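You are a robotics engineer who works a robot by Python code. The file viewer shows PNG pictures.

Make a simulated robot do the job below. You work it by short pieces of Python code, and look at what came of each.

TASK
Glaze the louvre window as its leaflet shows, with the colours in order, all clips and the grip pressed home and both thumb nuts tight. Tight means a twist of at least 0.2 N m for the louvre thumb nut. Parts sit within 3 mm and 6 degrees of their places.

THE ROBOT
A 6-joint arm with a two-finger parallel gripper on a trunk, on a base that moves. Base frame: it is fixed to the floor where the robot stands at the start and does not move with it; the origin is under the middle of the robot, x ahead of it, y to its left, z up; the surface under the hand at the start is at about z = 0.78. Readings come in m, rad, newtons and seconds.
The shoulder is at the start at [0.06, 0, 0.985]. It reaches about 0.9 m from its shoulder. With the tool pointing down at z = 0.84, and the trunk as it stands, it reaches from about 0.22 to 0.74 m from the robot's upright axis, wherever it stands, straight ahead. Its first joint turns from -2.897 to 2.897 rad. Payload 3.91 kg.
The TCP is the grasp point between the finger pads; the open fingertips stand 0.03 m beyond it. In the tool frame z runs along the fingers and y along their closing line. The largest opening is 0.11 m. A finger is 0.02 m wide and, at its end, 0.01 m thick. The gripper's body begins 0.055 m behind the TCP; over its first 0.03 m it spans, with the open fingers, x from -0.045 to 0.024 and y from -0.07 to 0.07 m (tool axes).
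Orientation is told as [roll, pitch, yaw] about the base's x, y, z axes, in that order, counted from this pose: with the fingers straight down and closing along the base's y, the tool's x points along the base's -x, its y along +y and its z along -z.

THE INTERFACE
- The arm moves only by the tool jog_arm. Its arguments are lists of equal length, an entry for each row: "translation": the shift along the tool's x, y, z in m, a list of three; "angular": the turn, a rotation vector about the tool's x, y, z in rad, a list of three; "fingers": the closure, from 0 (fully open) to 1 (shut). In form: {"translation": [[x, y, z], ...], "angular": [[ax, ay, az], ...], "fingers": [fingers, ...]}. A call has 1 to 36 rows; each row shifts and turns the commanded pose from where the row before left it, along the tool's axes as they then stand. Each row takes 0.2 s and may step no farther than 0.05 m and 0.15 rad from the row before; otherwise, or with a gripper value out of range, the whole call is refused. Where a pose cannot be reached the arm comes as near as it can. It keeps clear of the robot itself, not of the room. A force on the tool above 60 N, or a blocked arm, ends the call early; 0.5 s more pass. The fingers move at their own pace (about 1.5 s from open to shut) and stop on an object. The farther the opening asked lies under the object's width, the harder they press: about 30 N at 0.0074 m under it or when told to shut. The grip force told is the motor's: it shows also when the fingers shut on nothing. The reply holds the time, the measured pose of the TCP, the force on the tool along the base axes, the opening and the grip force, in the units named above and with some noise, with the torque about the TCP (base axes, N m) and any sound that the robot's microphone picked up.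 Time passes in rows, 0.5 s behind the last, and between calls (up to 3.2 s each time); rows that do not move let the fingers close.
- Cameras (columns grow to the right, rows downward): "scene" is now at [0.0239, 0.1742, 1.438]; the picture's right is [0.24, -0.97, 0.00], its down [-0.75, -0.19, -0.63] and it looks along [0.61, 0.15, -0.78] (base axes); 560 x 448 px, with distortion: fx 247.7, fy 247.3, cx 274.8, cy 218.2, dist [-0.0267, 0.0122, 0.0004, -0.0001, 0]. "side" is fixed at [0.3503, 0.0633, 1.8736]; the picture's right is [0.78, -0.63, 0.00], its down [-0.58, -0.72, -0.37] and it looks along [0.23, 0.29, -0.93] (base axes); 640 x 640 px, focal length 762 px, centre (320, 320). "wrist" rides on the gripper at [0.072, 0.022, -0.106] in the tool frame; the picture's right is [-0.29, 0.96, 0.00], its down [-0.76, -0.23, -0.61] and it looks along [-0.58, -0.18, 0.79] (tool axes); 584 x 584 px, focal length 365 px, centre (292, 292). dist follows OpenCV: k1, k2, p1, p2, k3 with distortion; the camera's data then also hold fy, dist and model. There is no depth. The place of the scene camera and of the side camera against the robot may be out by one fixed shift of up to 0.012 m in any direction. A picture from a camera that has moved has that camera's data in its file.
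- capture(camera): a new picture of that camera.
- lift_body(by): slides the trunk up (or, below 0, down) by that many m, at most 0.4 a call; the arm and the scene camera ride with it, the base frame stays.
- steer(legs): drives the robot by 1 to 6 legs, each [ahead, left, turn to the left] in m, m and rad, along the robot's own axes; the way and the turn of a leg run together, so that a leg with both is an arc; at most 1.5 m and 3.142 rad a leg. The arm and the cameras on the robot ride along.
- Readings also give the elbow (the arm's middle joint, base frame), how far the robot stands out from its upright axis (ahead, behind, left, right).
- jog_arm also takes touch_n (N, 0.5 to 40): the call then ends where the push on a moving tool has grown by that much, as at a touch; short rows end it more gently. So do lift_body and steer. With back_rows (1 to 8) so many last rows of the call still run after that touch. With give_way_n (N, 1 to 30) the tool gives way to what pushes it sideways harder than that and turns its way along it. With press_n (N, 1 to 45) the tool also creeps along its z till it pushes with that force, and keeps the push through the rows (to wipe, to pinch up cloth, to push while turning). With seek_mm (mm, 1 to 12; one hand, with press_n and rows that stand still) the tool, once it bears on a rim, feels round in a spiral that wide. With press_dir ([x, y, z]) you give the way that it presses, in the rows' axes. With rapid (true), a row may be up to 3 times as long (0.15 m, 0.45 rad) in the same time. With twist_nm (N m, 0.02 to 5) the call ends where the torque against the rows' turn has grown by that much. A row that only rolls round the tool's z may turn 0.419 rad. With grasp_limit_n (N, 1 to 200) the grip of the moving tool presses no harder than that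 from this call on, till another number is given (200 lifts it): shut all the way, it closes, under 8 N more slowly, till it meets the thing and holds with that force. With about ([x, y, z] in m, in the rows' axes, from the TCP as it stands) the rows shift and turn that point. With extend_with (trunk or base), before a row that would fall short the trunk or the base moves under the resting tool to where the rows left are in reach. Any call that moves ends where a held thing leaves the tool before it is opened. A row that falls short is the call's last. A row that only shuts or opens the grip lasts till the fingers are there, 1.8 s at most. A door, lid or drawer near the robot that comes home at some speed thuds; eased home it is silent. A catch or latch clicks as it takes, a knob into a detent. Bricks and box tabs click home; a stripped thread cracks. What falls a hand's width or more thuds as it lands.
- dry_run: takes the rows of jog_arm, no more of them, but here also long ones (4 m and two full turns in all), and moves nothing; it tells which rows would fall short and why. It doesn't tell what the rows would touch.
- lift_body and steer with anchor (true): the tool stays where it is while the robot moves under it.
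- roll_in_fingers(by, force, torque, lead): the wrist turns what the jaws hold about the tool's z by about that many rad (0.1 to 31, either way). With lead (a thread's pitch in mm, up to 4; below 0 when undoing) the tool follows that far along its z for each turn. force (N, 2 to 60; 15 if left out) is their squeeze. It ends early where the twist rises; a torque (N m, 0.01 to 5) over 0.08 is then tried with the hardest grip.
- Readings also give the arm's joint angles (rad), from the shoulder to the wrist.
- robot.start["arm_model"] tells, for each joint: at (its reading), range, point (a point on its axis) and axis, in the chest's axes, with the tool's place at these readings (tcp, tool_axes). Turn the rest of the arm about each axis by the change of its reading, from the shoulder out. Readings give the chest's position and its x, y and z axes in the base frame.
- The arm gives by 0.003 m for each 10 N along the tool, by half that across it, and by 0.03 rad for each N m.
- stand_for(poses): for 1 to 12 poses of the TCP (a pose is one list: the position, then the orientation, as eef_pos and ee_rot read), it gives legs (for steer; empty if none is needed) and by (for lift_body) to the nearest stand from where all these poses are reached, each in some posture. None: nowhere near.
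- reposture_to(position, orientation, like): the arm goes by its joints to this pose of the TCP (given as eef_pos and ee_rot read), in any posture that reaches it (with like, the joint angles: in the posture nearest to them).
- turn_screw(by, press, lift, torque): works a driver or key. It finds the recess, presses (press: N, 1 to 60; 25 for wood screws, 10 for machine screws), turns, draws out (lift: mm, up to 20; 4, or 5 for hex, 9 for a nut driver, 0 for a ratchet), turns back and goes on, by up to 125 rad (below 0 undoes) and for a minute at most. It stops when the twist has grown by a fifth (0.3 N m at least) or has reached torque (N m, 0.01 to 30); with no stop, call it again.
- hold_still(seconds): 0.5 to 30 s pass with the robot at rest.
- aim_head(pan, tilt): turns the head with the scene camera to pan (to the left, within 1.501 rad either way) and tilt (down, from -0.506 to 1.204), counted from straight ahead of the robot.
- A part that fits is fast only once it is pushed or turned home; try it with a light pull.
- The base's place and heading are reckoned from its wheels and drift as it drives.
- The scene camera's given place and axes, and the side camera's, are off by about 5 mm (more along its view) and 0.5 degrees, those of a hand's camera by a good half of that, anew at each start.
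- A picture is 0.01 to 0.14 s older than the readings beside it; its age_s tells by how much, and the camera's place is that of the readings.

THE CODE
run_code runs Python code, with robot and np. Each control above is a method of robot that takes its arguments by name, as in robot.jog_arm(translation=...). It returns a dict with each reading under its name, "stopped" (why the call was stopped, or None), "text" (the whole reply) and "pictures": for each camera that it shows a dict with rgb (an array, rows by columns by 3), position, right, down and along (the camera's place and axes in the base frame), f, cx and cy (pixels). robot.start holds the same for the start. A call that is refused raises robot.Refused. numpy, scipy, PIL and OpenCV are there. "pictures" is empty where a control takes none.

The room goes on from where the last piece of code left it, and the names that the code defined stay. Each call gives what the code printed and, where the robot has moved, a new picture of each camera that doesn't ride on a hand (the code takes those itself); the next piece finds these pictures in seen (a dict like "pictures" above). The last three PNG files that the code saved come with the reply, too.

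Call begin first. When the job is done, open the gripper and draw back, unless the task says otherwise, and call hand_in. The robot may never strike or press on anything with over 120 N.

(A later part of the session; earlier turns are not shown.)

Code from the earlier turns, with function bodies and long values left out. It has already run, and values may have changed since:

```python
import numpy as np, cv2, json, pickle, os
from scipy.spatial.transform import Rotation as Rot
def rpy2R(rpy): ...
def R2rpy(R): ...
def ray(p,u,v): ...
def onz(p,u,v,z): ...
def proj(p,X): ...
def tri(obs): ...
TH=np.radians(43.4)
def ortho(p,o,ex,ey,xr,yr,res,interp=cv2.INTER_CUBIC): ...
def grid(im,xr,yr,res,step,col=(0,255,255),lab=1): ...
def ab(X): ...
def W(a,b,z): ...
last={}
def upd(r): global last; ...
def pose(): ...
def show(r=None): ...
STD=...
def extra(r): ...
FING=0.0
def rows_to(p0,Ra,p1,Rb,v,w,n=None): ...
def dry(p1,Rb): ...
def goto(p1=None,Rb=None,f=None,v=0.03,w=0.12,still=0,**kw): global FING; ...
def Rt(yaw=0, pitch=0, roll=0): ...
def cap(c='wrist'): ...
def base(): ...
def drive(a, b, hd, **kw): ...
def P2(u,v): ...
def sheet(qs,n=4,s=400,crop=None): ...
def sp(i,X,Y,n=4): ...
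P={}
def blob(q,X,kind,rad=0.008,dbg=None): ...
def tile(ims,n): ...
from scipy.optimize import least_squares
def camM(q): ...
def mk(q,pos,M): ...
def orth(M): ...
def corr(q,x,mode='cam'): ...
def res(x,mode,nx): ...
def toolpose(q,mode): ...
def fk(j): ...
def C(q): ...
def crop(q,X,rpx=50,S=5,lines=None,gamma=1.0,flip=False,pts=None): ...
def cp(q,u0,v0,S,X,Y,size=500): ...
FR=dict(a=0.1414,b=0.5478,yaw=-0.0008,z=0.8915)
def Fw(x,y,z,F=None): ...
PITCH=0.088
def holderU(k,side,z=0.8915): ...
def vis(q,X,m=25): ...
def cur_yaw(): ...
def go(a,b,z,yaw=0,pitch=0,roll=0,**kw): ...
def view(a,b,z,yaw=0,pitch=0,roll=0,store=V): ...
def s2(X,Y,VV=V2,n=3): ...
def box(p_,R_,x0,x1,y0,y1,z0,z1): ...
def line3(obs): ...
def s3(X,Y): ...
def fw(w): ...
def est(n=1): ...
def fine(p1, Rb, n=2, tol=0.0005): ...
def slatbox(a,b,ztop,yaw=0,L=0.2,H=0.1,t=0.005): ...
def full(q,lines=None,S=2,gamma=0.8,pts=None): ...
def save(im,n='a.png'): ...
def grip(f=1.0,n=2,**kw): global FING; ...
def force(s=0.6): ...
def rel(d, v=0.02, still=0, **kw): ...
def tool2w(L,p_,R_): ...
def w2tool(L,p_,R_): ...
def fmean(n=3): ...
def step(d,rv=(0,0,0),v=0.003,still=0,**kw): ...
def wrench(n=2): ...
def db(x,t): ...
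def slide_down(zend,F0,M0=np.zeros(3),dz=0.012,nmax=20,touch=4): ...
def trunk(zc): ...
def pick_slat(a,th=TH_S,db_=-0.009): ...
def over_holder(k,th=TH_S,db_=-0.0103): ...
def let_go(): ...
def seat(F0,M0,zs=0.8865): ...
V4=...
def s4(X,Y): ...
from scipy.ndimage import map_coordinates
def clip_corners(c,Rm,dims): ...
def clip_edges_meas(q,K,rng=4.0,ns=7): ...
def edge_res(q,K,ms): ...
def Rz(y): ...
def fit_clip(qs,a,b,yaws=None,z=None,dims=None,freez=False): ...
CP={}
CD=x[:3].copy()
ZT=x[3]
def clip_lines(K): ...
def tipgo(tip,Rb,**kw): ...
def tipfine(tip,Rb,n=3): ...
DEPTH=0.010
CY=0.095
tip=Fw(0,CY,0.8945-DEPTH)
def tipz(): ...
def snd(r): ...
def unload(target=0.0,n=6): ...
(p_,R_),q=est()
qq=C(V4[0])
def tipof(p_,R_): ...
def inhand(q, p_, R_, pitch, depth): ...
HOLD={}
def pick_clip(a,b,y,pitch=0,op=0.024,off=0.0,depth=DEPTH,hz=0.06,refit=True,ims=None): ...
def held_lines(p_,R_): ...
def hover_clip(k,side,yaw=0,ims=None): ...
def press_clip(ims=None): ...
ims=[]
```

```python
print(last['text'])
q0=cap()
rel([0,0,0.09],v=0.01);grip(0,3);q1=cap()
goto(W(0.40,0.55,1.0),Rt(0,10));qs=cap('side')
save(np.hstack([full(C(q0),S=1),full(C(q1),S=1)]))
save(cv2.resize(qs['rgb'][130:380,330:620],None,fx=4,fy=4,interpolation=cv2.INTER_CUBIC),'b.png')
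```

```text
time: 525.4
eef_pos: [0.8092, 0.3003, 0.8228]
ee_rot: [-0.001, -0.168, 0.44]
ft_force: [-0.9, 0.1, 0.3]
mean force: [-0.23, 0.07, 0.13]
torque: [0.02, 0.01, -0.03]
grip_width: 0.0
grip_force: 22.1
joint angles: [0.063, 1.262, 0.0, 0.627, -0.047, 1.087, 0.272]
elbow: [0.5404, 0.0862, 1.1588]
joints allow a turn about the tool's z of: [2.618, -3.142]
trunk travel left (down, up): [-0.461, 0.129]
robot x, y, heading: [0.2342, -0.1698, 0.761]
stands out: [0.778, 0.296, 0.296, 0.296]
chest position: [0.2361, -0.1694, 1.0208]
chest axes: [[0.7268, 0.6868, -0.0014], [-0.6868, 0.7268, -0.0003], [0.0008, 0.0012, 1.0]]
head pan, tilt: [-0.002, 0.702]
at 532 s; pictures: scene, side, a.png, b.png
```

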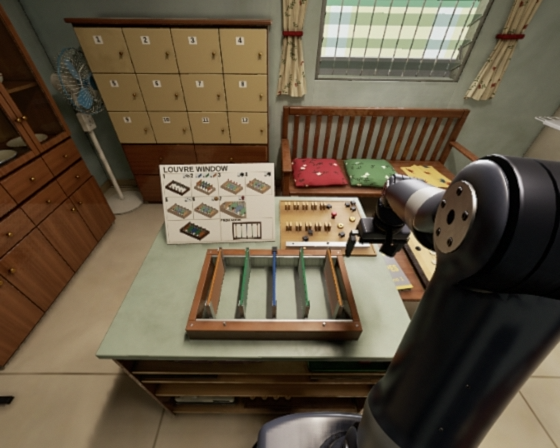

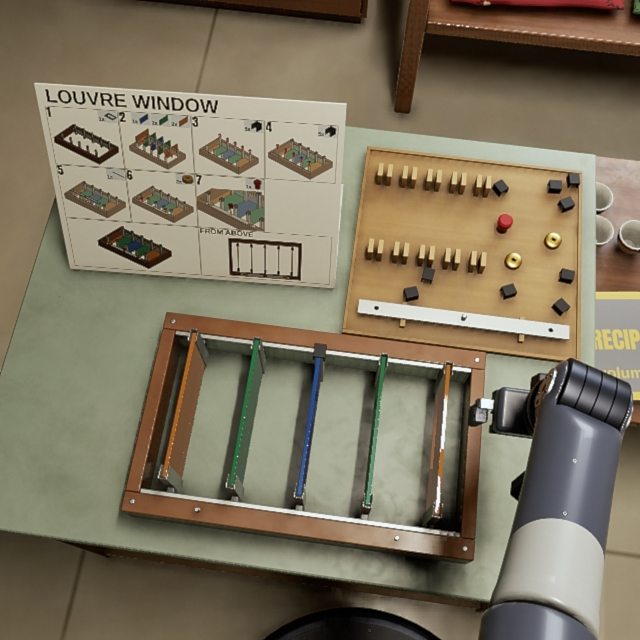

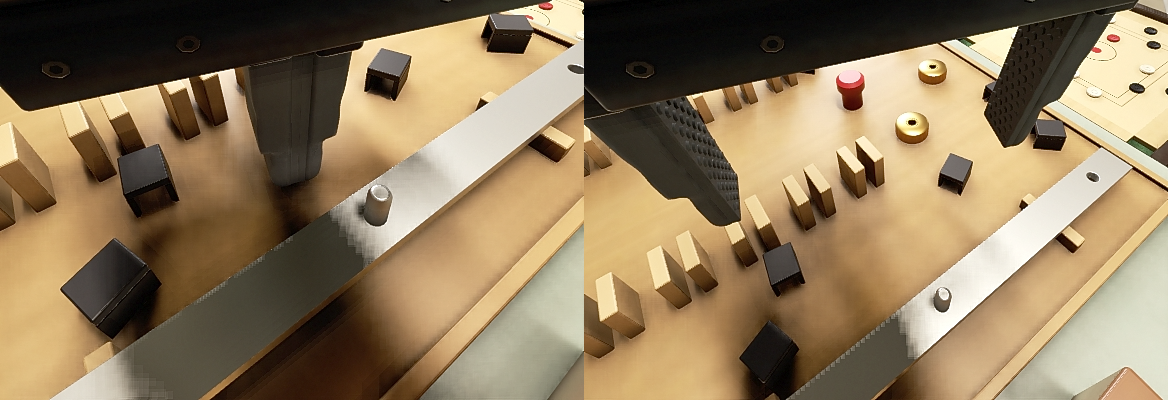

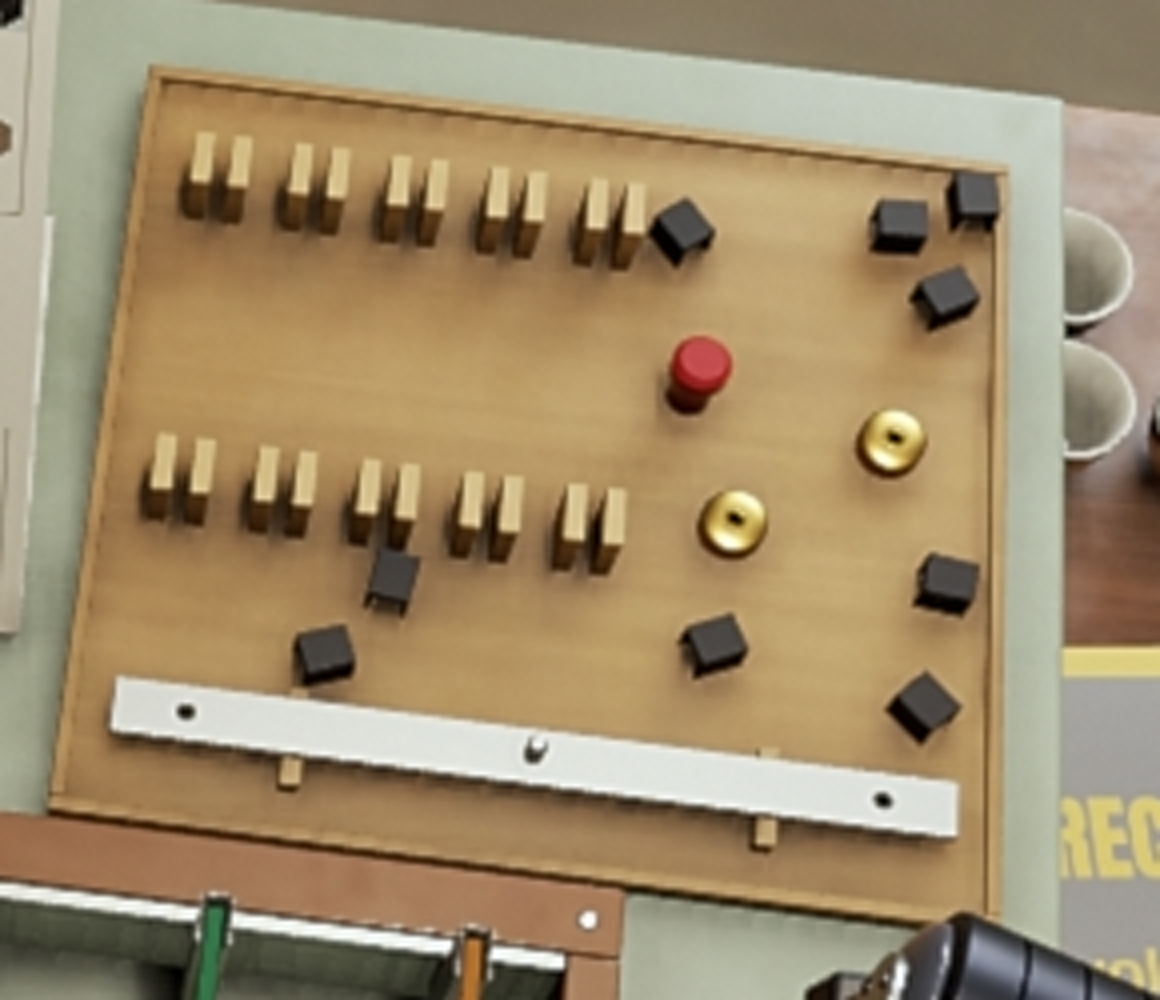

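```python
import sys,gc
fr=[o for o in gc.get_objects() if isinstance(o,dict) and 'rgb' in o and 'tcp' in o]
print(len(fr),[ab(o['tcp'][0]).round(3) for o in fr if abs(ab(o['tcp'][0])[0]-0.338)<0.02 and ab(o['tcp'][0])[1]>0.75])
LOG=[];PICS=[]
def upd(r):
    global last
    if 'eef_pos' in r:
        last=r;LOG.append({k:v for k,v in r.items() if k!='pictures'})
        s_=[l for l in r['text'].split('\n') if l.startswith('heard') and 'snap' not in l]
        if s_: print('!!',r['time'],s_)
    return r
def cap(c='wrist'):
    q=robot.capture(camera=c)['pictures'][c];q['tcp']=pose();q['t']=last['time']
    if c=='wrist': PICS.append(q);del PICS[:-40]
    return q
a,b,y=CP['c2'];Rc=Rt(np.degrees(y),10);tip=W(a,b,ZT-DEPTH)
for dz in (0.12,0.06,0.016,0): print(dz,dry(tip+[0,0,dz]-0.03*Rc[:,2],Rc))
X=onz(C(q0),583-145,399-165,ZT);print(ab(X))
print(fit_clip([C(q0),C(q1)],*ab(X)[:2]))
```

```text
60 [array([0.337, 0.794, 0.822]), array([0.338, 0.794, 0.823]), array([0.336, 0.793, 0.913]), array([0.341, 0.789, 0.882]), array([0.341, 0.789, 0.882]), array([0.339, 0.796, 0.881]), array([0.338, 0.794, 0.874]), array([0.337, 0.795, 0.866])]
0.12 every row is in reach
0.06 every row is in reach
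0.016 every row is in reach
0 every row is in reach
[0.288  0.8248 0.8029]
(np.float64(45.38540166176725), array([0.2866, 0.8245, 2.985 , 0.8029]), np.float64(0.33540535958991075), 53)
at 532 s; pictures: scene, side
```

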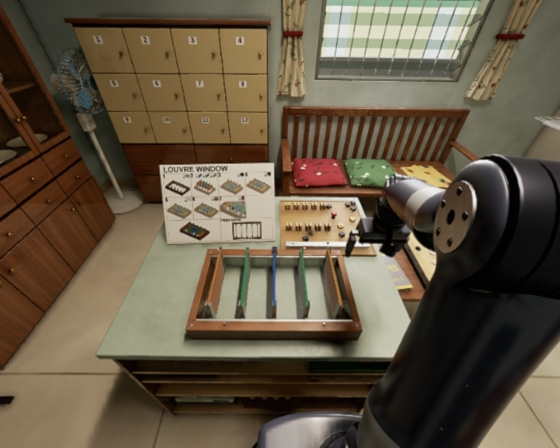

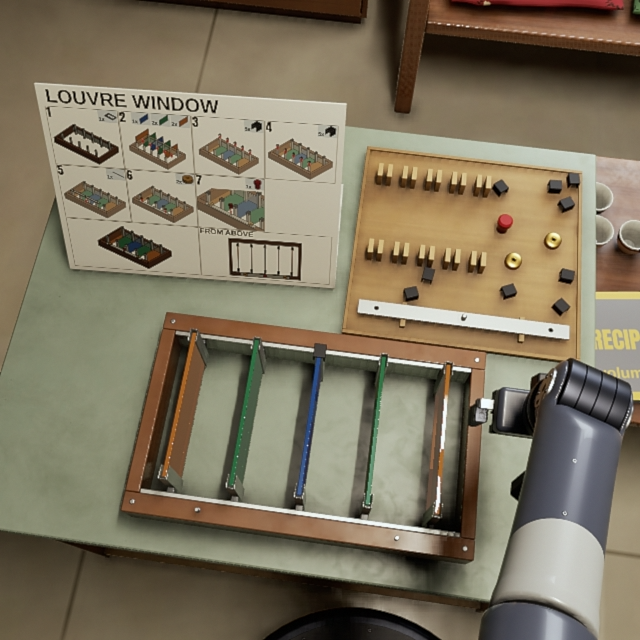

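```python
sel=[o for o in fr if abs(ab(o['tcp'][0])[0]-0.338)<0.02 and ab(o['tcp'][0])[1]>0.75]
sel=[sel[i] for i in (5,6,7,0)]
save(tile([crop(o if i<3 else C(o),W(a,b,ZT),100,2,clip_lines(clip_corners(W(a,b,ZT),Rz(y),CD)),0.7,True) for i,o in enumerate(sel)],4))
```

```text
at 532 s; pictures: a.png
```

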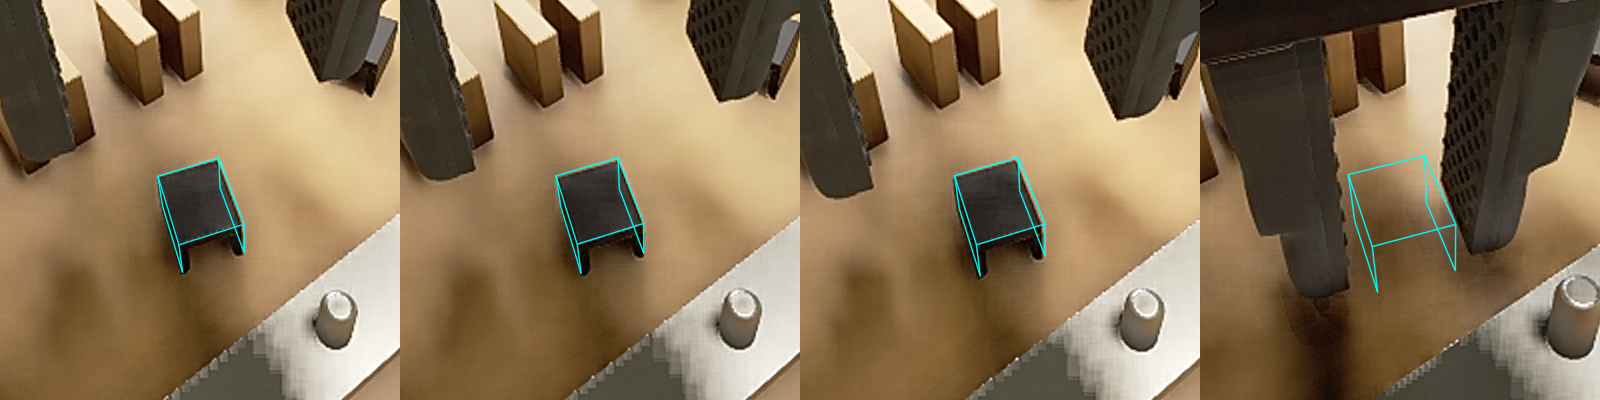

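```python
def settle(n=2): return upd(robot.jog_arm(translation=[[0,0,0]]*n,angular=[[0,0,0]]*n,fingers=[FING]*n))
def clip_there(q,a,b,y):
    Q=C(q);uv=proj(Q,[W(a,b,ZT)+Rz(y)@np.array([dx,dy,0]) for dx in(-0.003,0,0.003) for dy in(-0.005,0,0.005)]).round().astype(int)
    px=q['rgb'][uv[:,1],uv[:,0]].astype(float);return bool(np.median((px[:,0]-px[:,2])/(px[:,0]+15))<0.2)
def approach_clip(a,b,y,pitch=0,op=0.028,off=0.0,depth=DEPTH,hz=0.06,refit=True,ims=None):
    Rc=Rt(np.degrees(y),pitch)
    tip=W(a,b,ZT-depth)
    p1=ab(tip+[0,0,0.12]-0.03*Rc[:,2]);go(*p1,np.degrees(y),pitch,f=fw(0.05),still=2)
    r=tipgo(tip+[0,0,hz],Rc,v=0.015,still=3);assert 'short' not in r['text'],r['text']
    qs=[]
    for d in ([0,0,0],[0,0,-0.006],[0,0,-0.006]):
        if any(d): step(d,v=0.003,still=1)
        qs.append(C(cap()))
    if refit:
        bst=fit_clip(qs,a,b,[y]);x=bst[1];print('refit',((x[:2]-[a,b])*1000).round(1),np.degrees(x[2]-y).round(1),bst[0].round(),bst[3],bst[2].round(2))
        assert bst[0]>30 and np.hypot(x[0]-a,x[1]-b)<0.005
        a,b,y=x[:3]
    Rc=Rt(np.degrees(y),pitch);fwd=-Rt(np.degrees(y),0)[:,0]
    tip=W(a,b,ZT-depth)-fwd*off
    grip(fw(op),3)
    tipgo(tip+[0,0,0.034],Rc,v=0.004,still=2);(p_,R_),q=tipfine(tip+[0,0,0.034],Rc,2)
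    HOLD.clear();HOLD.update(pitch=pitch,depth=depth,off=off,tip=tip,Rc=Rc,c=(a,b,y))
    if ims is not None:
        ft=[[tip+Rc@np.array([sx*0.01,s*(op/2+e),0]) for sx,e in((-1,0),(1,0),(1,0.01),(-1,0.01),(-1,0))] for s in(-1,1)]
        ims.append(crop(C(q),tip,80,3,clip_lines(clip_corners(W(a,b,ZT),Rz(y),CD))+ft,0.6,True))
    assert clip_there(q,a,b,y)
def take_clip(ims=None):
    tip,Rc,(a,b,y)=HOLD['tip'],HOLD['Rc'],HOLD['c'];depth=HOLD['depth']
    for dz in (0.022,0.013,0.006,0):
        p_,R_=pose();d=ab(tip-tipof(p_,R_))+[0,0,dz];d[:2]*=0.4
        r=step(d,v=0.002,touch_n=3);(p_,R_),q=est()
        th=clip_there(q,a,b,y);print('  ',(ab(tipof(p_,R_)-tip)*1000).round(1),th,end='')
        if r['stopped'] or not th or dz==0:
            if ims is not None: ims.append(crop(C(q),tip,80,3,clip_lines(clip_corners(W(a,b,ZT),Rz(y),CD)),0.6,True))
        assert not r['stopped'] and th,r['text']
    dep=ZT-tipof(p_,R_)[2];dep=0.6*dep+0.4*depth
    grip(1.0,3);F,M=wrench(1);print('\nheld',last['grip_width'],F.round(1),'depth',round(dep,4))
    assert 0.0150<last['grip_width']<0.0172
    rel([0,0,0.035],v=0.007,still=1);(p_,R_),q=est();ih=inhand(q,p_,R_,HOLD['pitch'],dep);print('in hand',np.round(ih,4))
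    off=HOLD['off'];o_=ih[0] if ih[1]<0.0007 and ih[2]>25 and abs(ih[0]-off)<0.003 else off
    HOLD.update(depth=dep,off=o_)
    rel([0,0,0.085],still=1)
ims=[]
try: approach_clip(0.2866,0.8245,2.985-np.pi,pitch=15,op=0.028,off=0.004,ims=ims)
finally:
    if ims: save(cv2.resize(ims[0],None,fx=1.6,fy=1.6))
```

```text
refit [-0.3 -0.4] 0.0 61.0 71 0.27
at 542 s; pictures: scene, side, a.png
```

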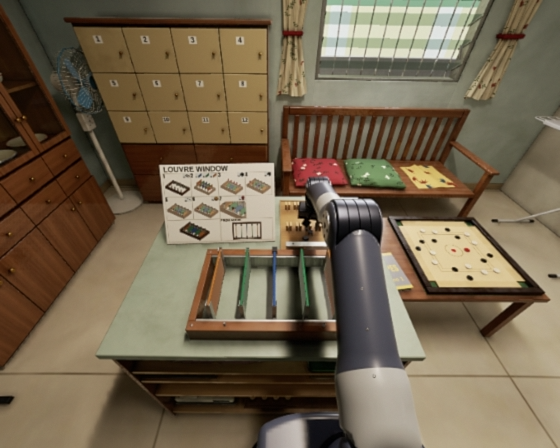

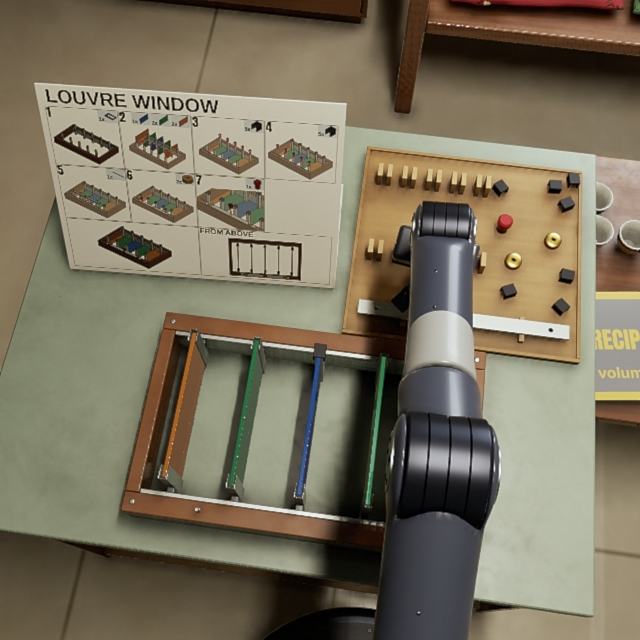

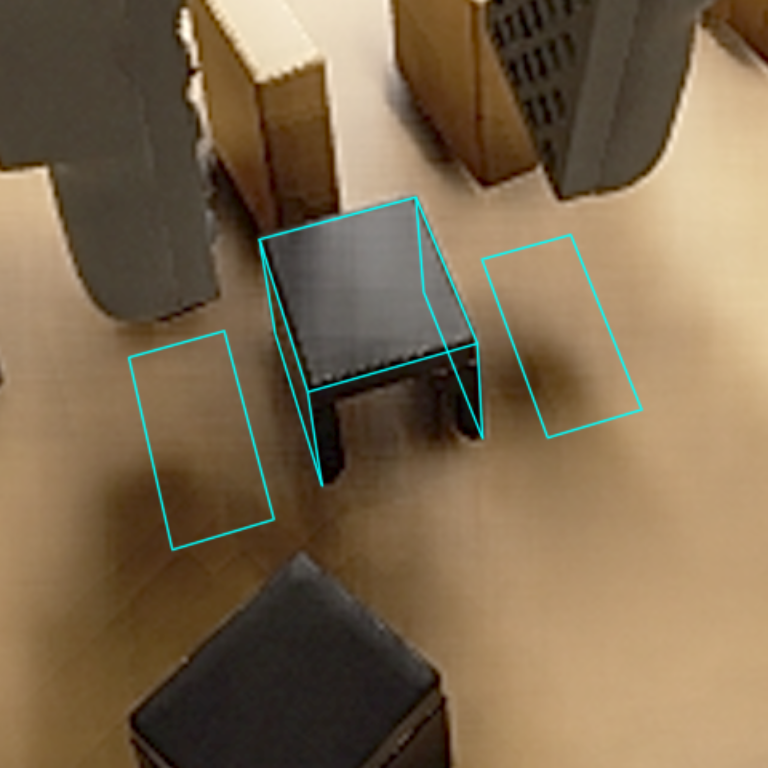

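```python
def hover_clip(k,side,yaw=0,ims=None):
    yw=yaw+np.degrees(FR['yaw']);Rh=Rt(yw,HOLD['pitch']);fwd=-Rt(yw,0)[:,0]
    tip=Fw((k-2)*PITCH,side*CY,0.8950-HOLD['depth'])-fwd*HOLD['off']
    go(*ab(tip+[0,0,0.05]-0.03*Rh[:,2]),yw,HOLD['pitch'],still=3)
    r=tipgo(tip+[0,0,0.018],Rh,v=0.005,still=2);assert 'short' not in r['text'],r['text']
    (p_,R_),q=tipfine(tip+[0,0,0.018],Rh,3)
    if ims is not None: ims.append(crop(C(q),tip+[0,0,0.01],60,4,held_lines(p_,R_)+[holderU(k,side)],0.6,True))
    HOLD.update(tip=tip,Rh=Rh,k=k,side=side)
ims=[]
try:
    take_clip(ims)
    hover_clip(1,1,ims=ims)
    print(press_clip(ims))
finally:
    if ims: save(tile(ims,3))
```

```text
[-0.9 -0.6 20. ] True   [-0.2  0.1 14.6] True   [-0.1  0.   5.1] True   [ 0.2 -0.6 -0.3] True
held 0.0159 [ 0.2 -0.2  0.4] depth 0.0102
in hand [ 0.0045  0.0001 93.0462]
['7.2:-0.2/-0.2', '4.7:0.0/-0.2', '3.3:-0.7/-0.2', '0.9:-1.6/0.1', '0.9:-0.2/1.8', '1.1:-0.6/4.8 heard: snap', '1.2:-0.0/8.5']
pull [-0.5  1.1 -2.2] dz 0.0005
True
at 580 s; pictures: scene, side, a.png
```

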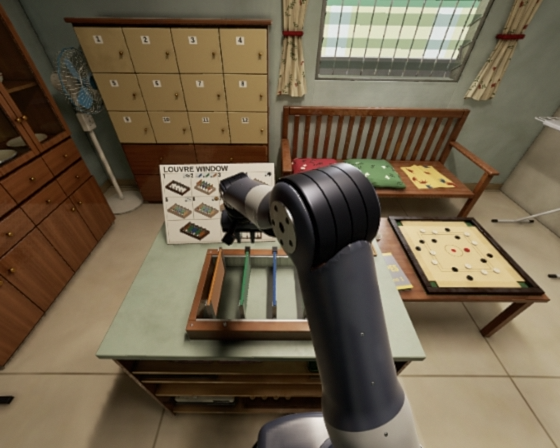

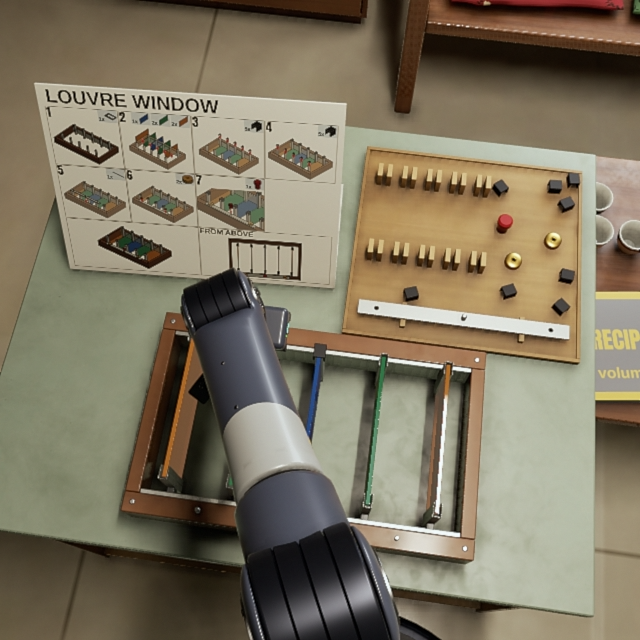

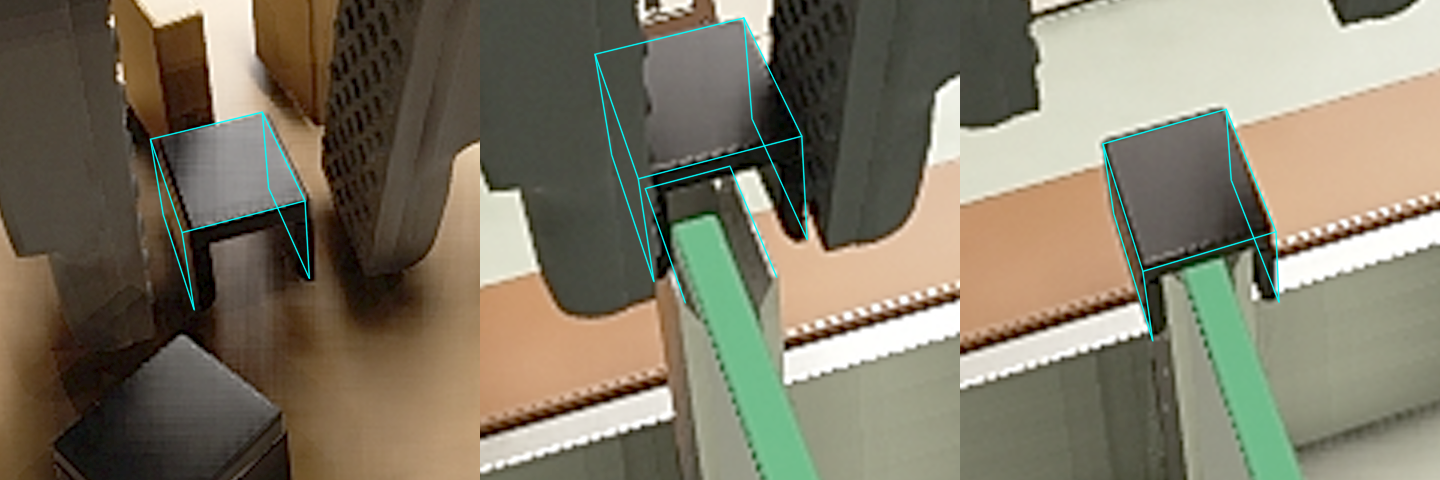

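```python
def relocate_approach(a,b,y,ty,op=0.030,side_off=0.0,pitch=0,ims=None):
    # ty: tool yaw (deg), closing along the clip's tunnel
    Rc=Rt(ty,pitch);tip=W(a,b,ZT-DEPTH)
    go(*ab(tip+[0,0,0.12]-0.03*Rc[:,2]),ty,pitch,f=fw(0.05),still=2)
    r=tipgo(tip+[0,0,0.06],Rc,v=0.015,still=3);assert 'short' not in r['text'],r['text']
    qs=[]
    for d in ([0,0,0],[0,0,-0.006],[0,0,-0.006]):
        if any(d): step(d,v=0.003,still=1)
        qs.append(C(cap()))
    bst=fit_clip(qs,a,b,[y]);x=bst[1];print('refit',((x[:2]-[a,b])*1000).round(1),np.degrees(x[2]-y).round(1),bst[0].round(),bst[3],bst[2].round(2))
    assert bst[0]>25 and np.hypot(x[0]-a,x[1]-b)<0.005
    ty+=np.degrees(x[2]-y);a,b,y=x[:3];Rc=Rt(ty,pitch);fwd=-Rt(ty,0)[:,0]
    tip=W(a,b,ZT-DEPTH)+fwd*side_off
    grip(fw(op),3)
    tipgo(tip+[0,0,0.034],Rc,v=0.004,still=2);(p_,R_),q=tipfine(tip+[0,0,0.034],Rc,2)
    HOLD.clear();HOLD.update(pitch=pitch,depth=DEPTH,off=-side_off,tip=tip,Rc=Rc,c=(a,b,y),ty=ty)
    ft=[[tip+Rc@np.array([sx*0.01,s*(op/2+e),0]) for sx,e in((-1,0),(1,0),(1,0.012),(-1,0.012),(-1,0))] for s in(-1,1)]
    if ims is not None: ims.append(crop(C(q),tip,80,3,clip_lines(clip_corners(W(a,b,ZT),Rz(y),CD))+ft,0.6,True))
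def descend_on_clip(ims=None):
    tip,Rc,(a,b,y)=HOLD['tip'],HOLD['Rc'],HOLD['c']
    for dz in (0.022,0.013,0.006,0):
        p_,R_=pose();d=ab(tip-tipof(p_,R_))+[0,0,dz];d[:2]*=0.4
        r=step(d,v=0.002,touch_n=3);(p_,R_),q=est()
        th=clip_there(q,a,b,y);print('  ',(ab(tipof(p_,R_)-tip)*1000).round(1),th,end='')
        if r['stopped'] or not th or dz==0:
            if ims is not None: ims.append(crop(C(q),tip,80,3,clip_lines(clip_corners(W(a,b,ZT),Rz(y),CD)),0.6,True))
        assert not r['stopped'] and th,r['text']
    print();return p_,R_
ims=[]
a,b,y=CP['c0']
print(dry(W(0.31,0.795,0.835),Rt(85,0)))
try: relocate_approach(a,b,y,np.degrees(y)-90,op=0.028,side_off=0.003,ims=ims)
finally:
    if ims: save(cv2.resize(ims[0],None,fx=1.6,fy=1.6))
```

```text
every row is in reach
refit [-0.5 -0.3] -0.6 69.0 82 0.35
at 589 s; pictures: scene, side, a.png
```

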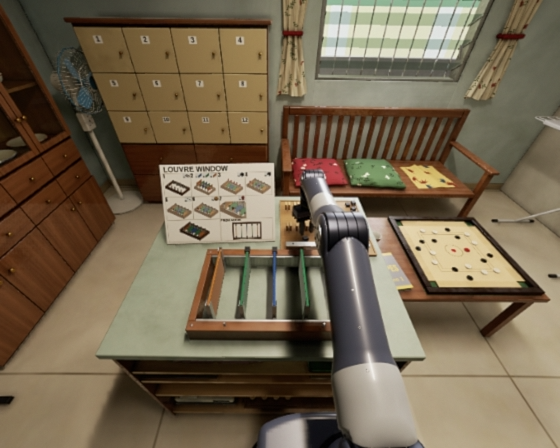

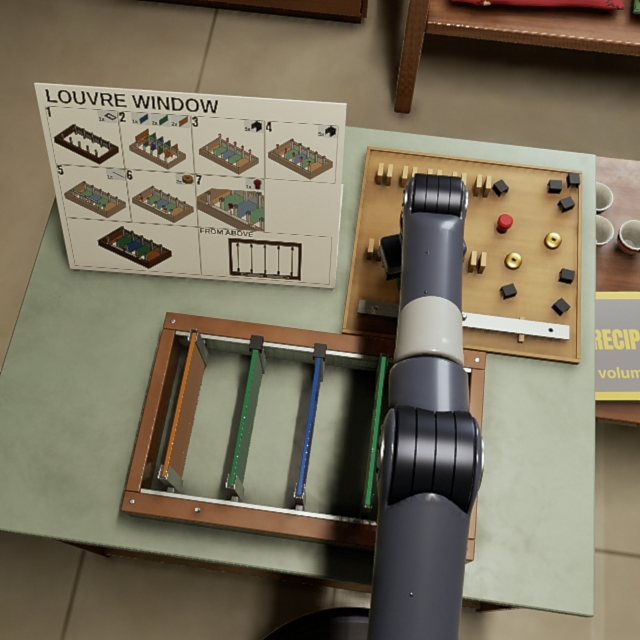

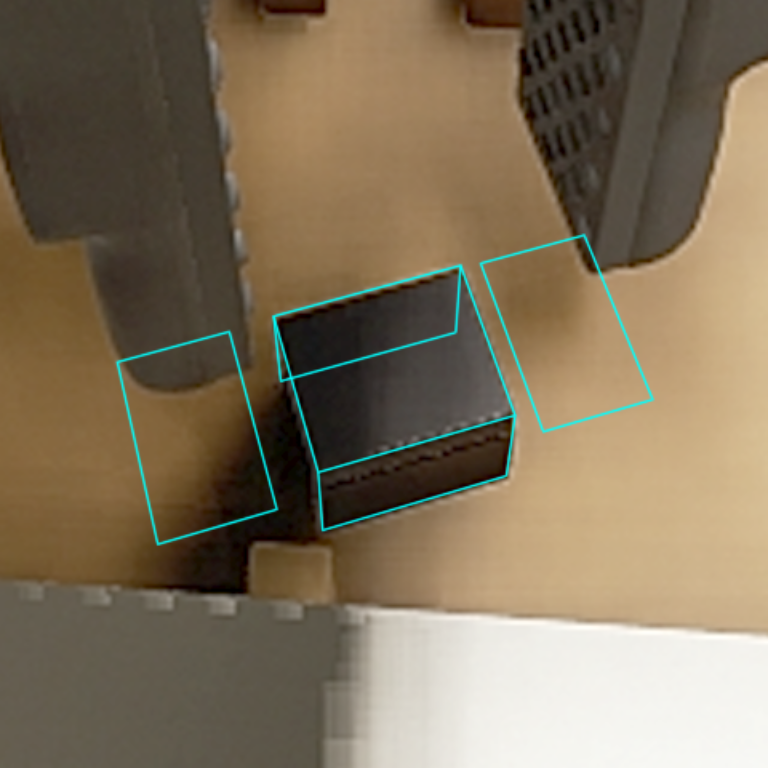

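```python
def set_down(a,b,ty,pitch=0):
    # held clip -> tray, centre at (a,b)
    Rc=Rt(ty,pitch);fwd=-Rt(ty,0)[:,0];tip=W(a,b,ZT-HOLD['depth'])-fwd*HOLD['off']
    go(*ab(tip+[0,0,0.045]-0.03*Rc[:,2]),ty,pitch,v=0.015,still=2)
    tipgo(tip+[0,0,0.008],Rc,v=0.006,still=2)
    r=step([0,0,-0.012],v=0.001,touch_n=2);print('down',(ab(tipof(*pose())-tip)*1000).round(1),bool(r['stopped']),wrench(1)[0])
    grip(fw(0.032),3);rel([0,0,0.05],v=0.006,still=1)
ims=[]
try:
    p_,R_=descend_on_clip(ims);HOLD['depth']=ZT-tipof(p_,R_)[2]
    grip(1.0,3);print(last['grip_width'],wrench(1)[0]);assert 0.018<last['grip_width']<0.021
    rel([0,0,0.04],v=0.007,still=1)
    set_down(0.315,0.798,85)
    approach_clip(0.315,0.798,np.radians(-5),pitch=10,ims=ims)
    take_clip(ims)
    hover_clip(0,1,ims=ims)
    print(press_clip(ims))
finally:
    if ims: save(tile([cv2.resize(i,(320,320)) for i in ims],5))
```

```text
[ 0.  -0.8 21.1] True   [ 0.4 -0.6 11.7] True   [ 0.2 -1.1  5.5] True   [-0.5  0.7  2.2] True
0.0195 [0.0369 0.1991 0.71  ]
down [-2.1  1.4 -0.8] True [ 0.194   0.1469 -0.07  ]
refit [-2.8  1.1] -0.2 58.0 84 0.42
   [-0.6 -0.  21.4] True   [ 0.7  0.4 14.2] True   [ 1.9 -0.4  5.9] True   [-1.5  0.   0.5] True
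held 0.0162 [-0.2 -0.1  0.2] depth 0.0097
in hand [-0.0007  0.0002 12.012 ]
['0.6:0.5/0.2', '0.6:0.3/-0.2', '0.2:0.3/2.7 heard: snap', '0.2:0.9/4.3', '0.2:0.9/6.1', '0.2:1.3/7.8', '0.2:-1.2/9.6']
pull [-0.9  0.2 -2.5] dz 0.0002
True
at 663 s; pictures: scene, side, a.png
```

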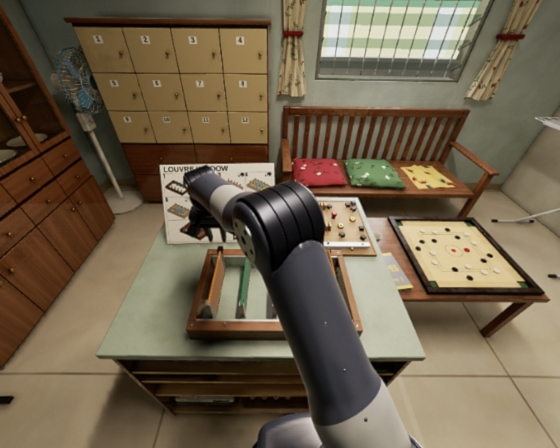

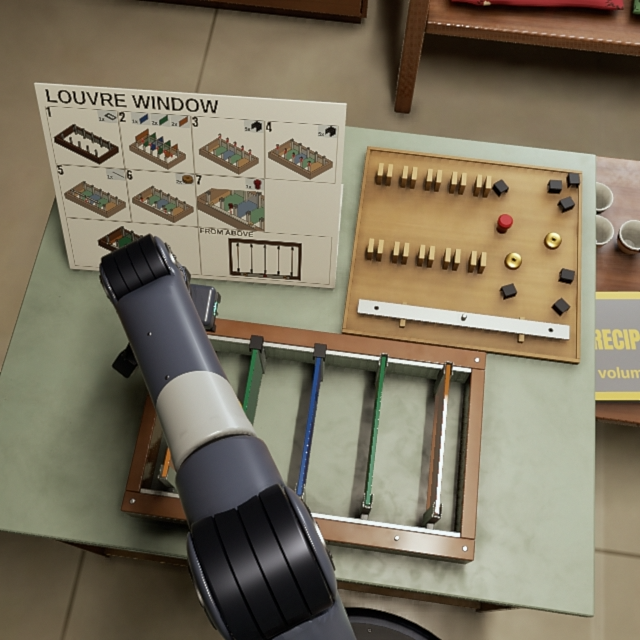

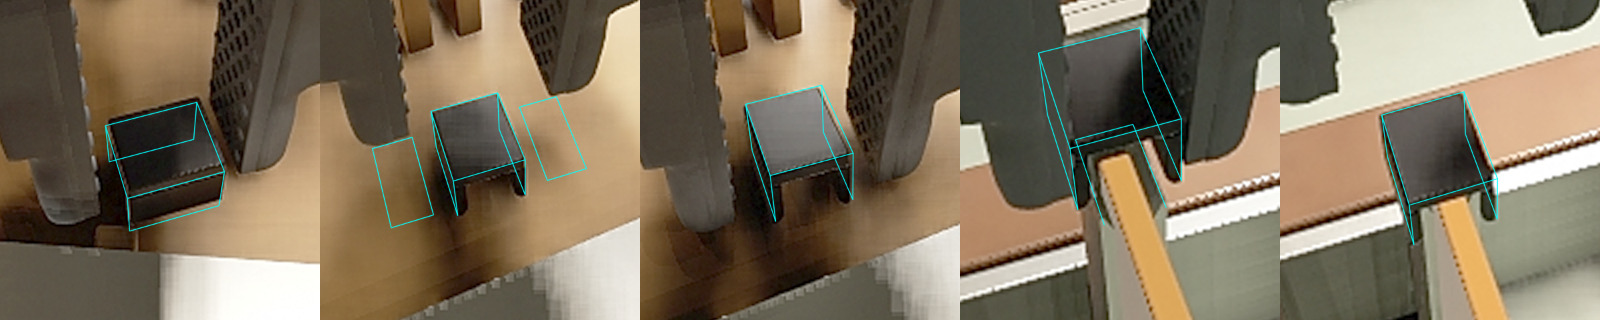

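```python
def tuck(z=1.08):
    p_,R_=pose()
    if p_[2]<z-0.06: goto(np.r_[p_[:2],min(z,p_[2]+0.06)],R_)
    x,y,h=base();hd=np.degrees((h-TH+np.pi)%(2*np.pi)-np.pi)
    X=ab([x+0.40*np.cos(h),y+0.40*np.sin(h),z]);return X,hd
X,hd=tuck();go(*X,hd,0,f=0.3,still=1);show()
drive(0.30,0.0,0);drive(0.92,0.0,0);drive(0.92,0.30,70)
ims=[];HP3=[]
for pan,tilt in [(0.35,1.1),(-0.6,1.2)]:
    upd(robot.aim_head(pan=pan,tilt=tilt));q=cap('scene');HP3.append(q);ims.append(q['rgb'])
save(cv2.resize(np.hstack(ims),None,fx=1.5,fy=1.5,interpolation=cv2.INTER_CUBIC))
```

```text
t668 abz [0.2834 0.4526 1.0823] rpy [-0.2 -0.2 90.4] F [ 0.6  0.  -0.6] M [-0.03  0.04 -0.01] w 0.0768 0.1 stop None joints allow a turn about the tool's z of: [2.967, -2.967]
base [0.3032 0.0006] 0.2 out [0.443, 0.296, 0.296, 0.296] None 
base [ 0.9192 -0.0046] -0.0 out [0.443, 0.296, 0.296, 0.296] None 
base [0.9185 0.3063] 70.6 out [0.443, 0.296, 0.296, 0.296] None
at 681 s; pictures: scene, side, a.png
```

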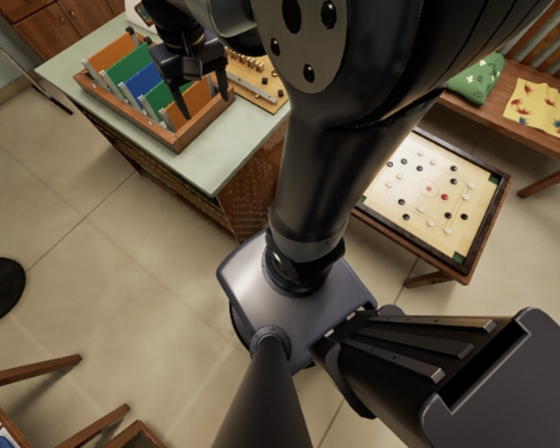

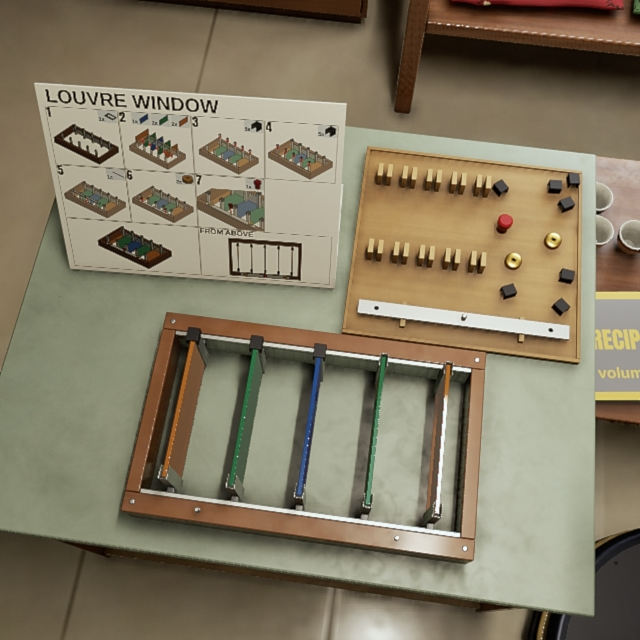

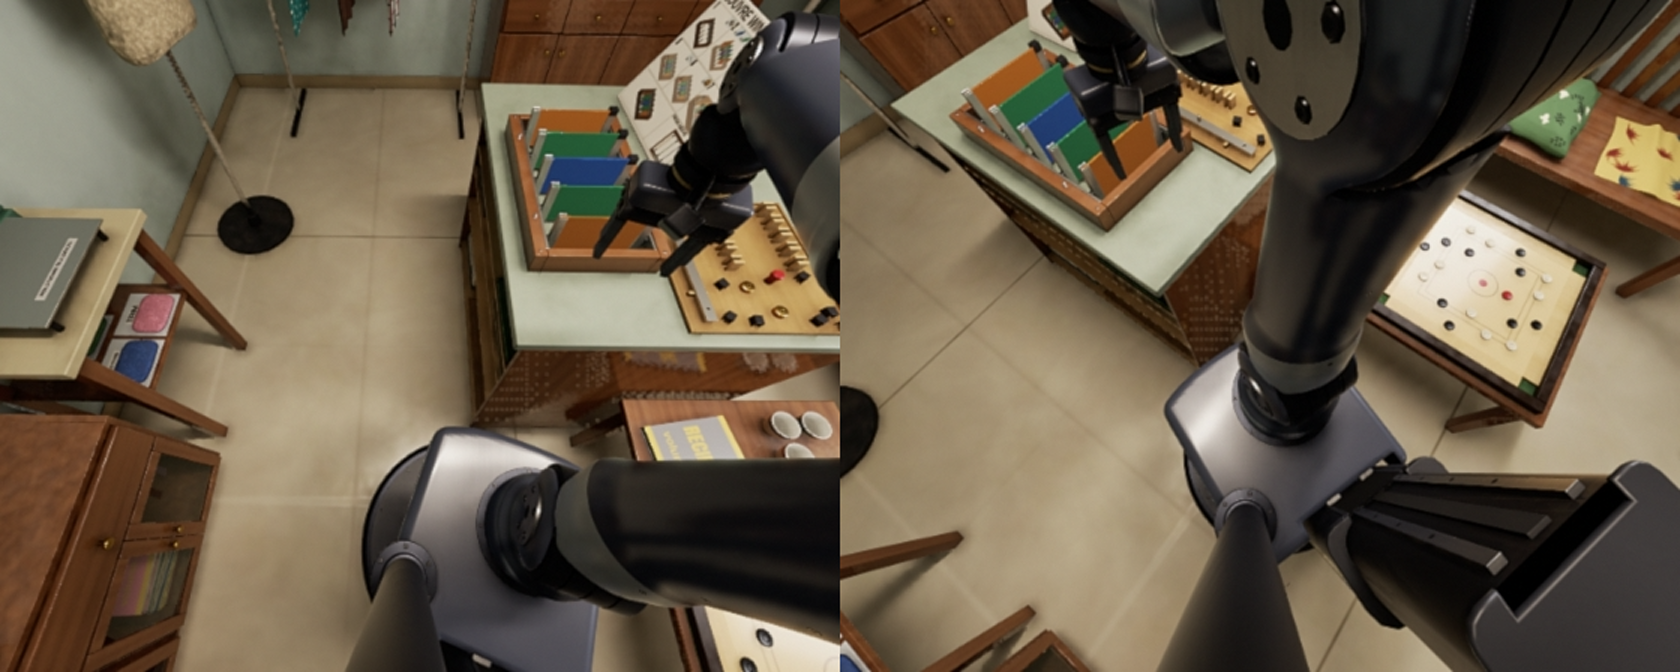

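```python
q=HP3[0]
for n,(u,v,z) in dict(tabNR=(515,346,.78),tabR2=(835,349,.78),panelNR=(476,425,0),panel2=(560,422,0),cofleg=(573,443,0),cofcorner=(622,402,0.43),cofedge=(636,458,0.43),frNR=(528,261,.838)).items(): print(n,ab(onz(q,u/1.5,v/1.5,z)))
q=HP3[1]
for n,(u,v,z) in dict(tabNR=(1160,292,.78),cofleg=(1450,429,0),cofcorner=(1537,425,0.43),cofedge=(1372,330,0.43)).items(): print(n,ab(onz(q,(u-840)/1.5,v/1.5,z)))
```

```text
tabNR [0.5502 0.3435 0.78  ]
tabR2 [0.5515 0.9905 0.78  ]
panelNR [0.5377 0.3863 0.    ]
panel2 [0.5244 0.7166 0.    ]
cofleg [0.6042 0.7531 0.    ]
cofcorner [0.5646 0.7333 0.43  ]
cofedge [0.7165 0.7336 0.43  ]
frNR [0.3834 0.3759 0.838 ]
tabNR [0.5406 0.354  0.78  ]
cofleg [1.4131 0.7543 0.    ]
cofcorner [1.446 0.736 0.43 ]
cofedge [0.9465 0.7127 0.43  ]
at 681 s; pictures: none, as the robot has not moved
```

```python
drive(0.865,0.415,65)
upd(robot.aim_head(pan=0.1,tilt=0.95))
VB=[]
for v in [(0.34,0.45,0.96,90,0),(0.33,0.42,0.96,30,0),(0.30,0.44,0.96,150,0),(0.34,0.66,0.96,90,0),(0.33,0.66,0.96,30,0),(0.20,0.45,0.96,90,0),(0.44,0.82,0.90,60,0),(0.48,0.95,0.90,40,10),(0.43,0.96,0.91,90,10),(0.50,0.97,0.89,10,15)]:
    d=dry(W(*v[:3]),Rt(*v[3:]))
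    if 'every' in d: view(*v,store=VB)
    else: print(v,d)
save(sheet(VB,4,400))
```

```text
base [0.8686 0.4091] 64.9 out [0.443, 0.296, 0.296, 0.296] None
at 712 s; pictures: scene, side, a.png
```

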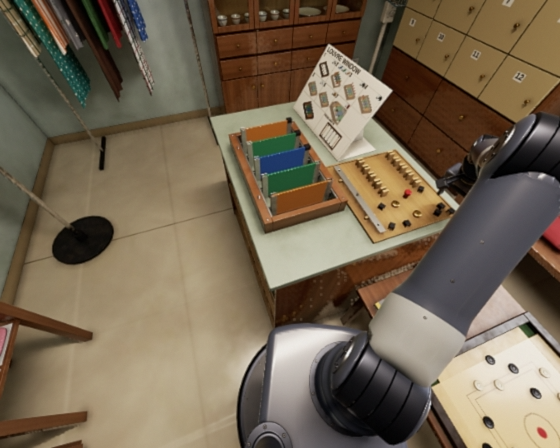

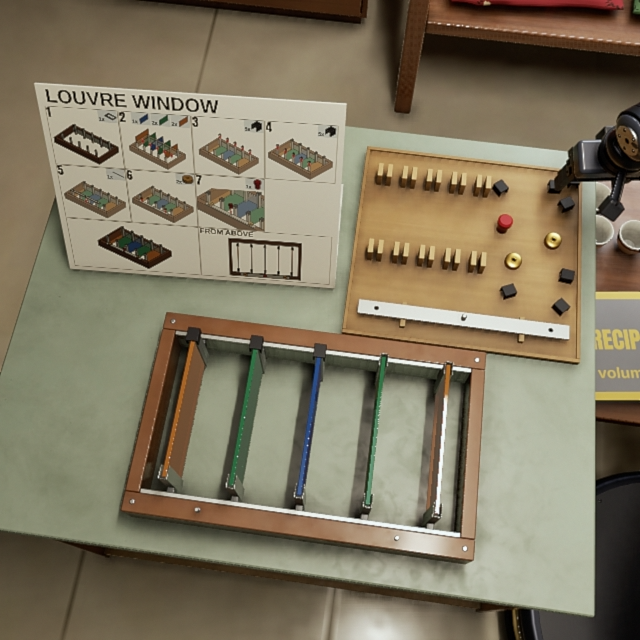

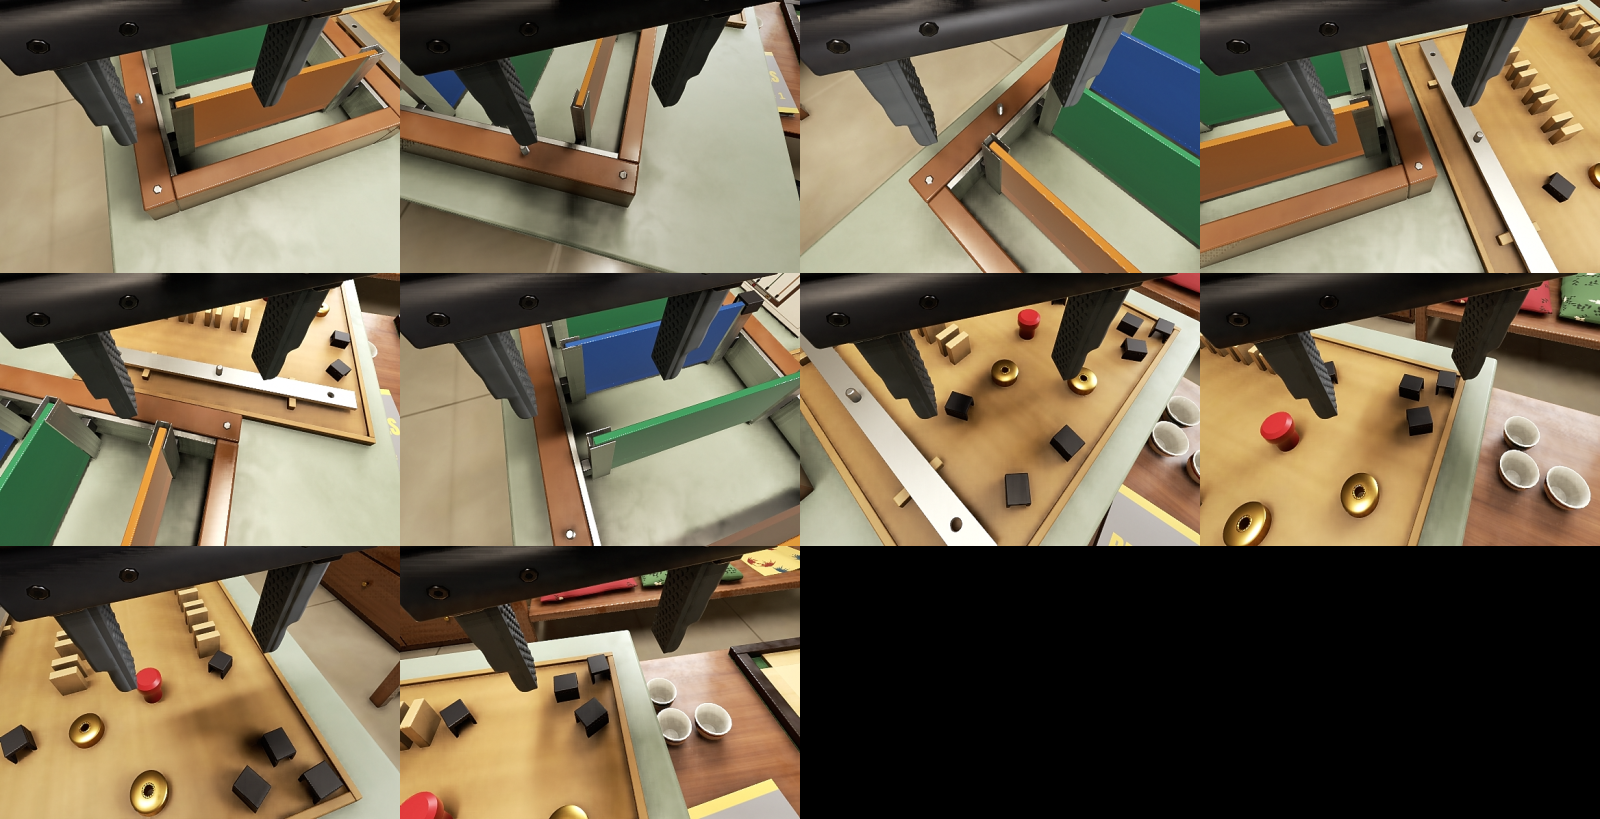

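```python
COR=[np.eye(3),np.zeros(3)]
RAW=[None]
def fixr(r):
    Rc,t=COR;r=dict(r)
    r['eef_pos']=Rc@np.array(r['eef_pos'])+t;r['ee_rot']=R2rpy(Rc@rpy2R(r['ee_rot']))
    for k in('ft_force','mean force','torque'):
        if k in r: r[k]=Rc@np.array(r[k])
    x,y,h=r['robot x, y, heading'];X=Rc@[x,y,0]+t;r['robot x, y, heading']=[X[0],X[1],h+np.arctan2(Rc[1,0],Rc[0,0])]
    return r
def upd(r):
    global last
    if 'eef_pos' in r:
        RAW[0]=r;r=fixr(r);last=r;LOG.append({k:v for k,v in r.items() if k!='pictures'})
        s_=[l for l in r['text'].split('\n') if l.startswith('heard') and 'snap' not in l]
        if s_: print('!!',r['time'],s_)
    return r
def moveq(q,Rc,t):
    d=dict(q);d['position']=Rc@q['position']+t
    for k in('right','down','along'): d[k]=Rc@q[k]
    if 'tcp' in q: d['tcp']=(Rc@q['tcp'][0]+t,Rc@q['tcp'][1])
    return d
def cap(c='wrist'):
    q=robot.capture(camera=c)['pictures'][c]
    if c!='side': q=moveq(q,*COR)
    q['tcp']=pose();q['t']=last['time']
    if c=='wrist': PICS.append(q);del PICS[:-40]
    return q
CEN=W(0.25,0.6,0.85)
def delta(x):
    Rc=Rot.from_rotvec(W(x[4],x[5],x[3])).as_matrix();return Rc,CEN-Rc@CEN+W(*x[:3])
def fit_stand(views,obs,x0=None):
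    Q=[C(q) for q in views]
    def f(x):
        Rc,t=delta(x);return np.concatenate([proj(Q[i],Rc.T@(P[k]-t))[0]-[u,v] for i,k,u,v in obs]+[[x[2]/0.0015,x[4]/0.002,x[5]/0.002]])
    return least_squares(f,np.zeros(6) if x0 is None else x0,loss='soft_l1',f_scale=1.0,x_scale=[.001]*3+[.003]*3)
def apply_stand(x,views):
    global last
    Rc,t=delta(x);COR[0],COR[1]=Rc@COR[0],Rc@COR[1]+t
    last=fixr(RAW[0]);views[:]=[moveq(q,Rc,t) for q in views]
def find_marks(views,names,dbg=None,rad=1.0):
    obs=[]
    for i,q in enumerate(views):
        Q=C(q)
        for k in names:
            if not vis(Q,P[k],12) or np.linalg.norm(Q['position']-P[k])>0.33: continue
            b=blob(Q,P[k],'dark' if k[0]=='h' else 'grey',rad*(0.010 if k[0]=='t' else 0.008),dbg)
            if b:
                obs.append((i,k,*b))
                if dbg is not None: cv2.putText(dbg[-1],'%d %s'%(i,k),(2,12),0,0.4,(0,255,0))
    return obs
upd(robot.hold_still(seconds=0.5))
def sb(X,Y,k):
    i=int(X//400)+4*int(Y//273);return (i,k,583-(X%400)*1.46,399-(Y%273)*1.465)
s=fit_stand(VB,[sb(157,189,'sNR'),sb(623,174,'sNR'),sb(929,180,'sNR'),sb(1419,166,'sFR'),sb(227,425,'sFR'),sb(956,523,'hR'),sb(570,535,'tR')]);print(s.x*1000,np.abs(s.fun).max())
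apply_stand(s.x,VB)
dbg=[];obs=find_marks(VB,['sFR','sNR','tR','hL','hR'],dbg)
s=fit_stand(VB,obs);print(s.x*1000,[(o[0],o[1],*e.round(1).tolist()) for o,e in zip(obs,s.fun[:-3].reshape(-1,2))]);apply_stand(s.x,VB)
save(tile(dbg,12))
o=[crop(C(VB[i]),Fw((k-2)*PITCH,sd*0.095,0.8915),33,4,[holderU(k,sd)],0.7) for i,k,sd in[(0,4,-1),(1,4,-1),(2,4,-1),(2,3,-1),(5,3,-1),(5,2,-1),(3,4,1),(4,4,1),(4,3,1),(0,4,1)]]
save(tile(o,5),'b.png')
```

```text
[10.638   7.1881  0.1608 -9.7006  0.0467 -0.2738] 4.706401575786003
[-0.0362 -0.1488 -0.0537  2.4541 -0.0495 -0.1795] [(0, 'sNR', -1.2, -0.7), (0, 'tR', -1.2, -0.4), (1, 'sNR', -1.2, 0.8), (2, 'sNR', -0.3, 0.4), (2, 'tR', -0.4, 0.1), (3, 'sFR', 0.1, 0.4), (4, 'sFR', 0.5, -0.1), (4, 'hR', 0.4, 0.3), (6, 'hR', 4.5, -1.6)]
at 712 s; pictures: scene, side, a.png, b.png
```

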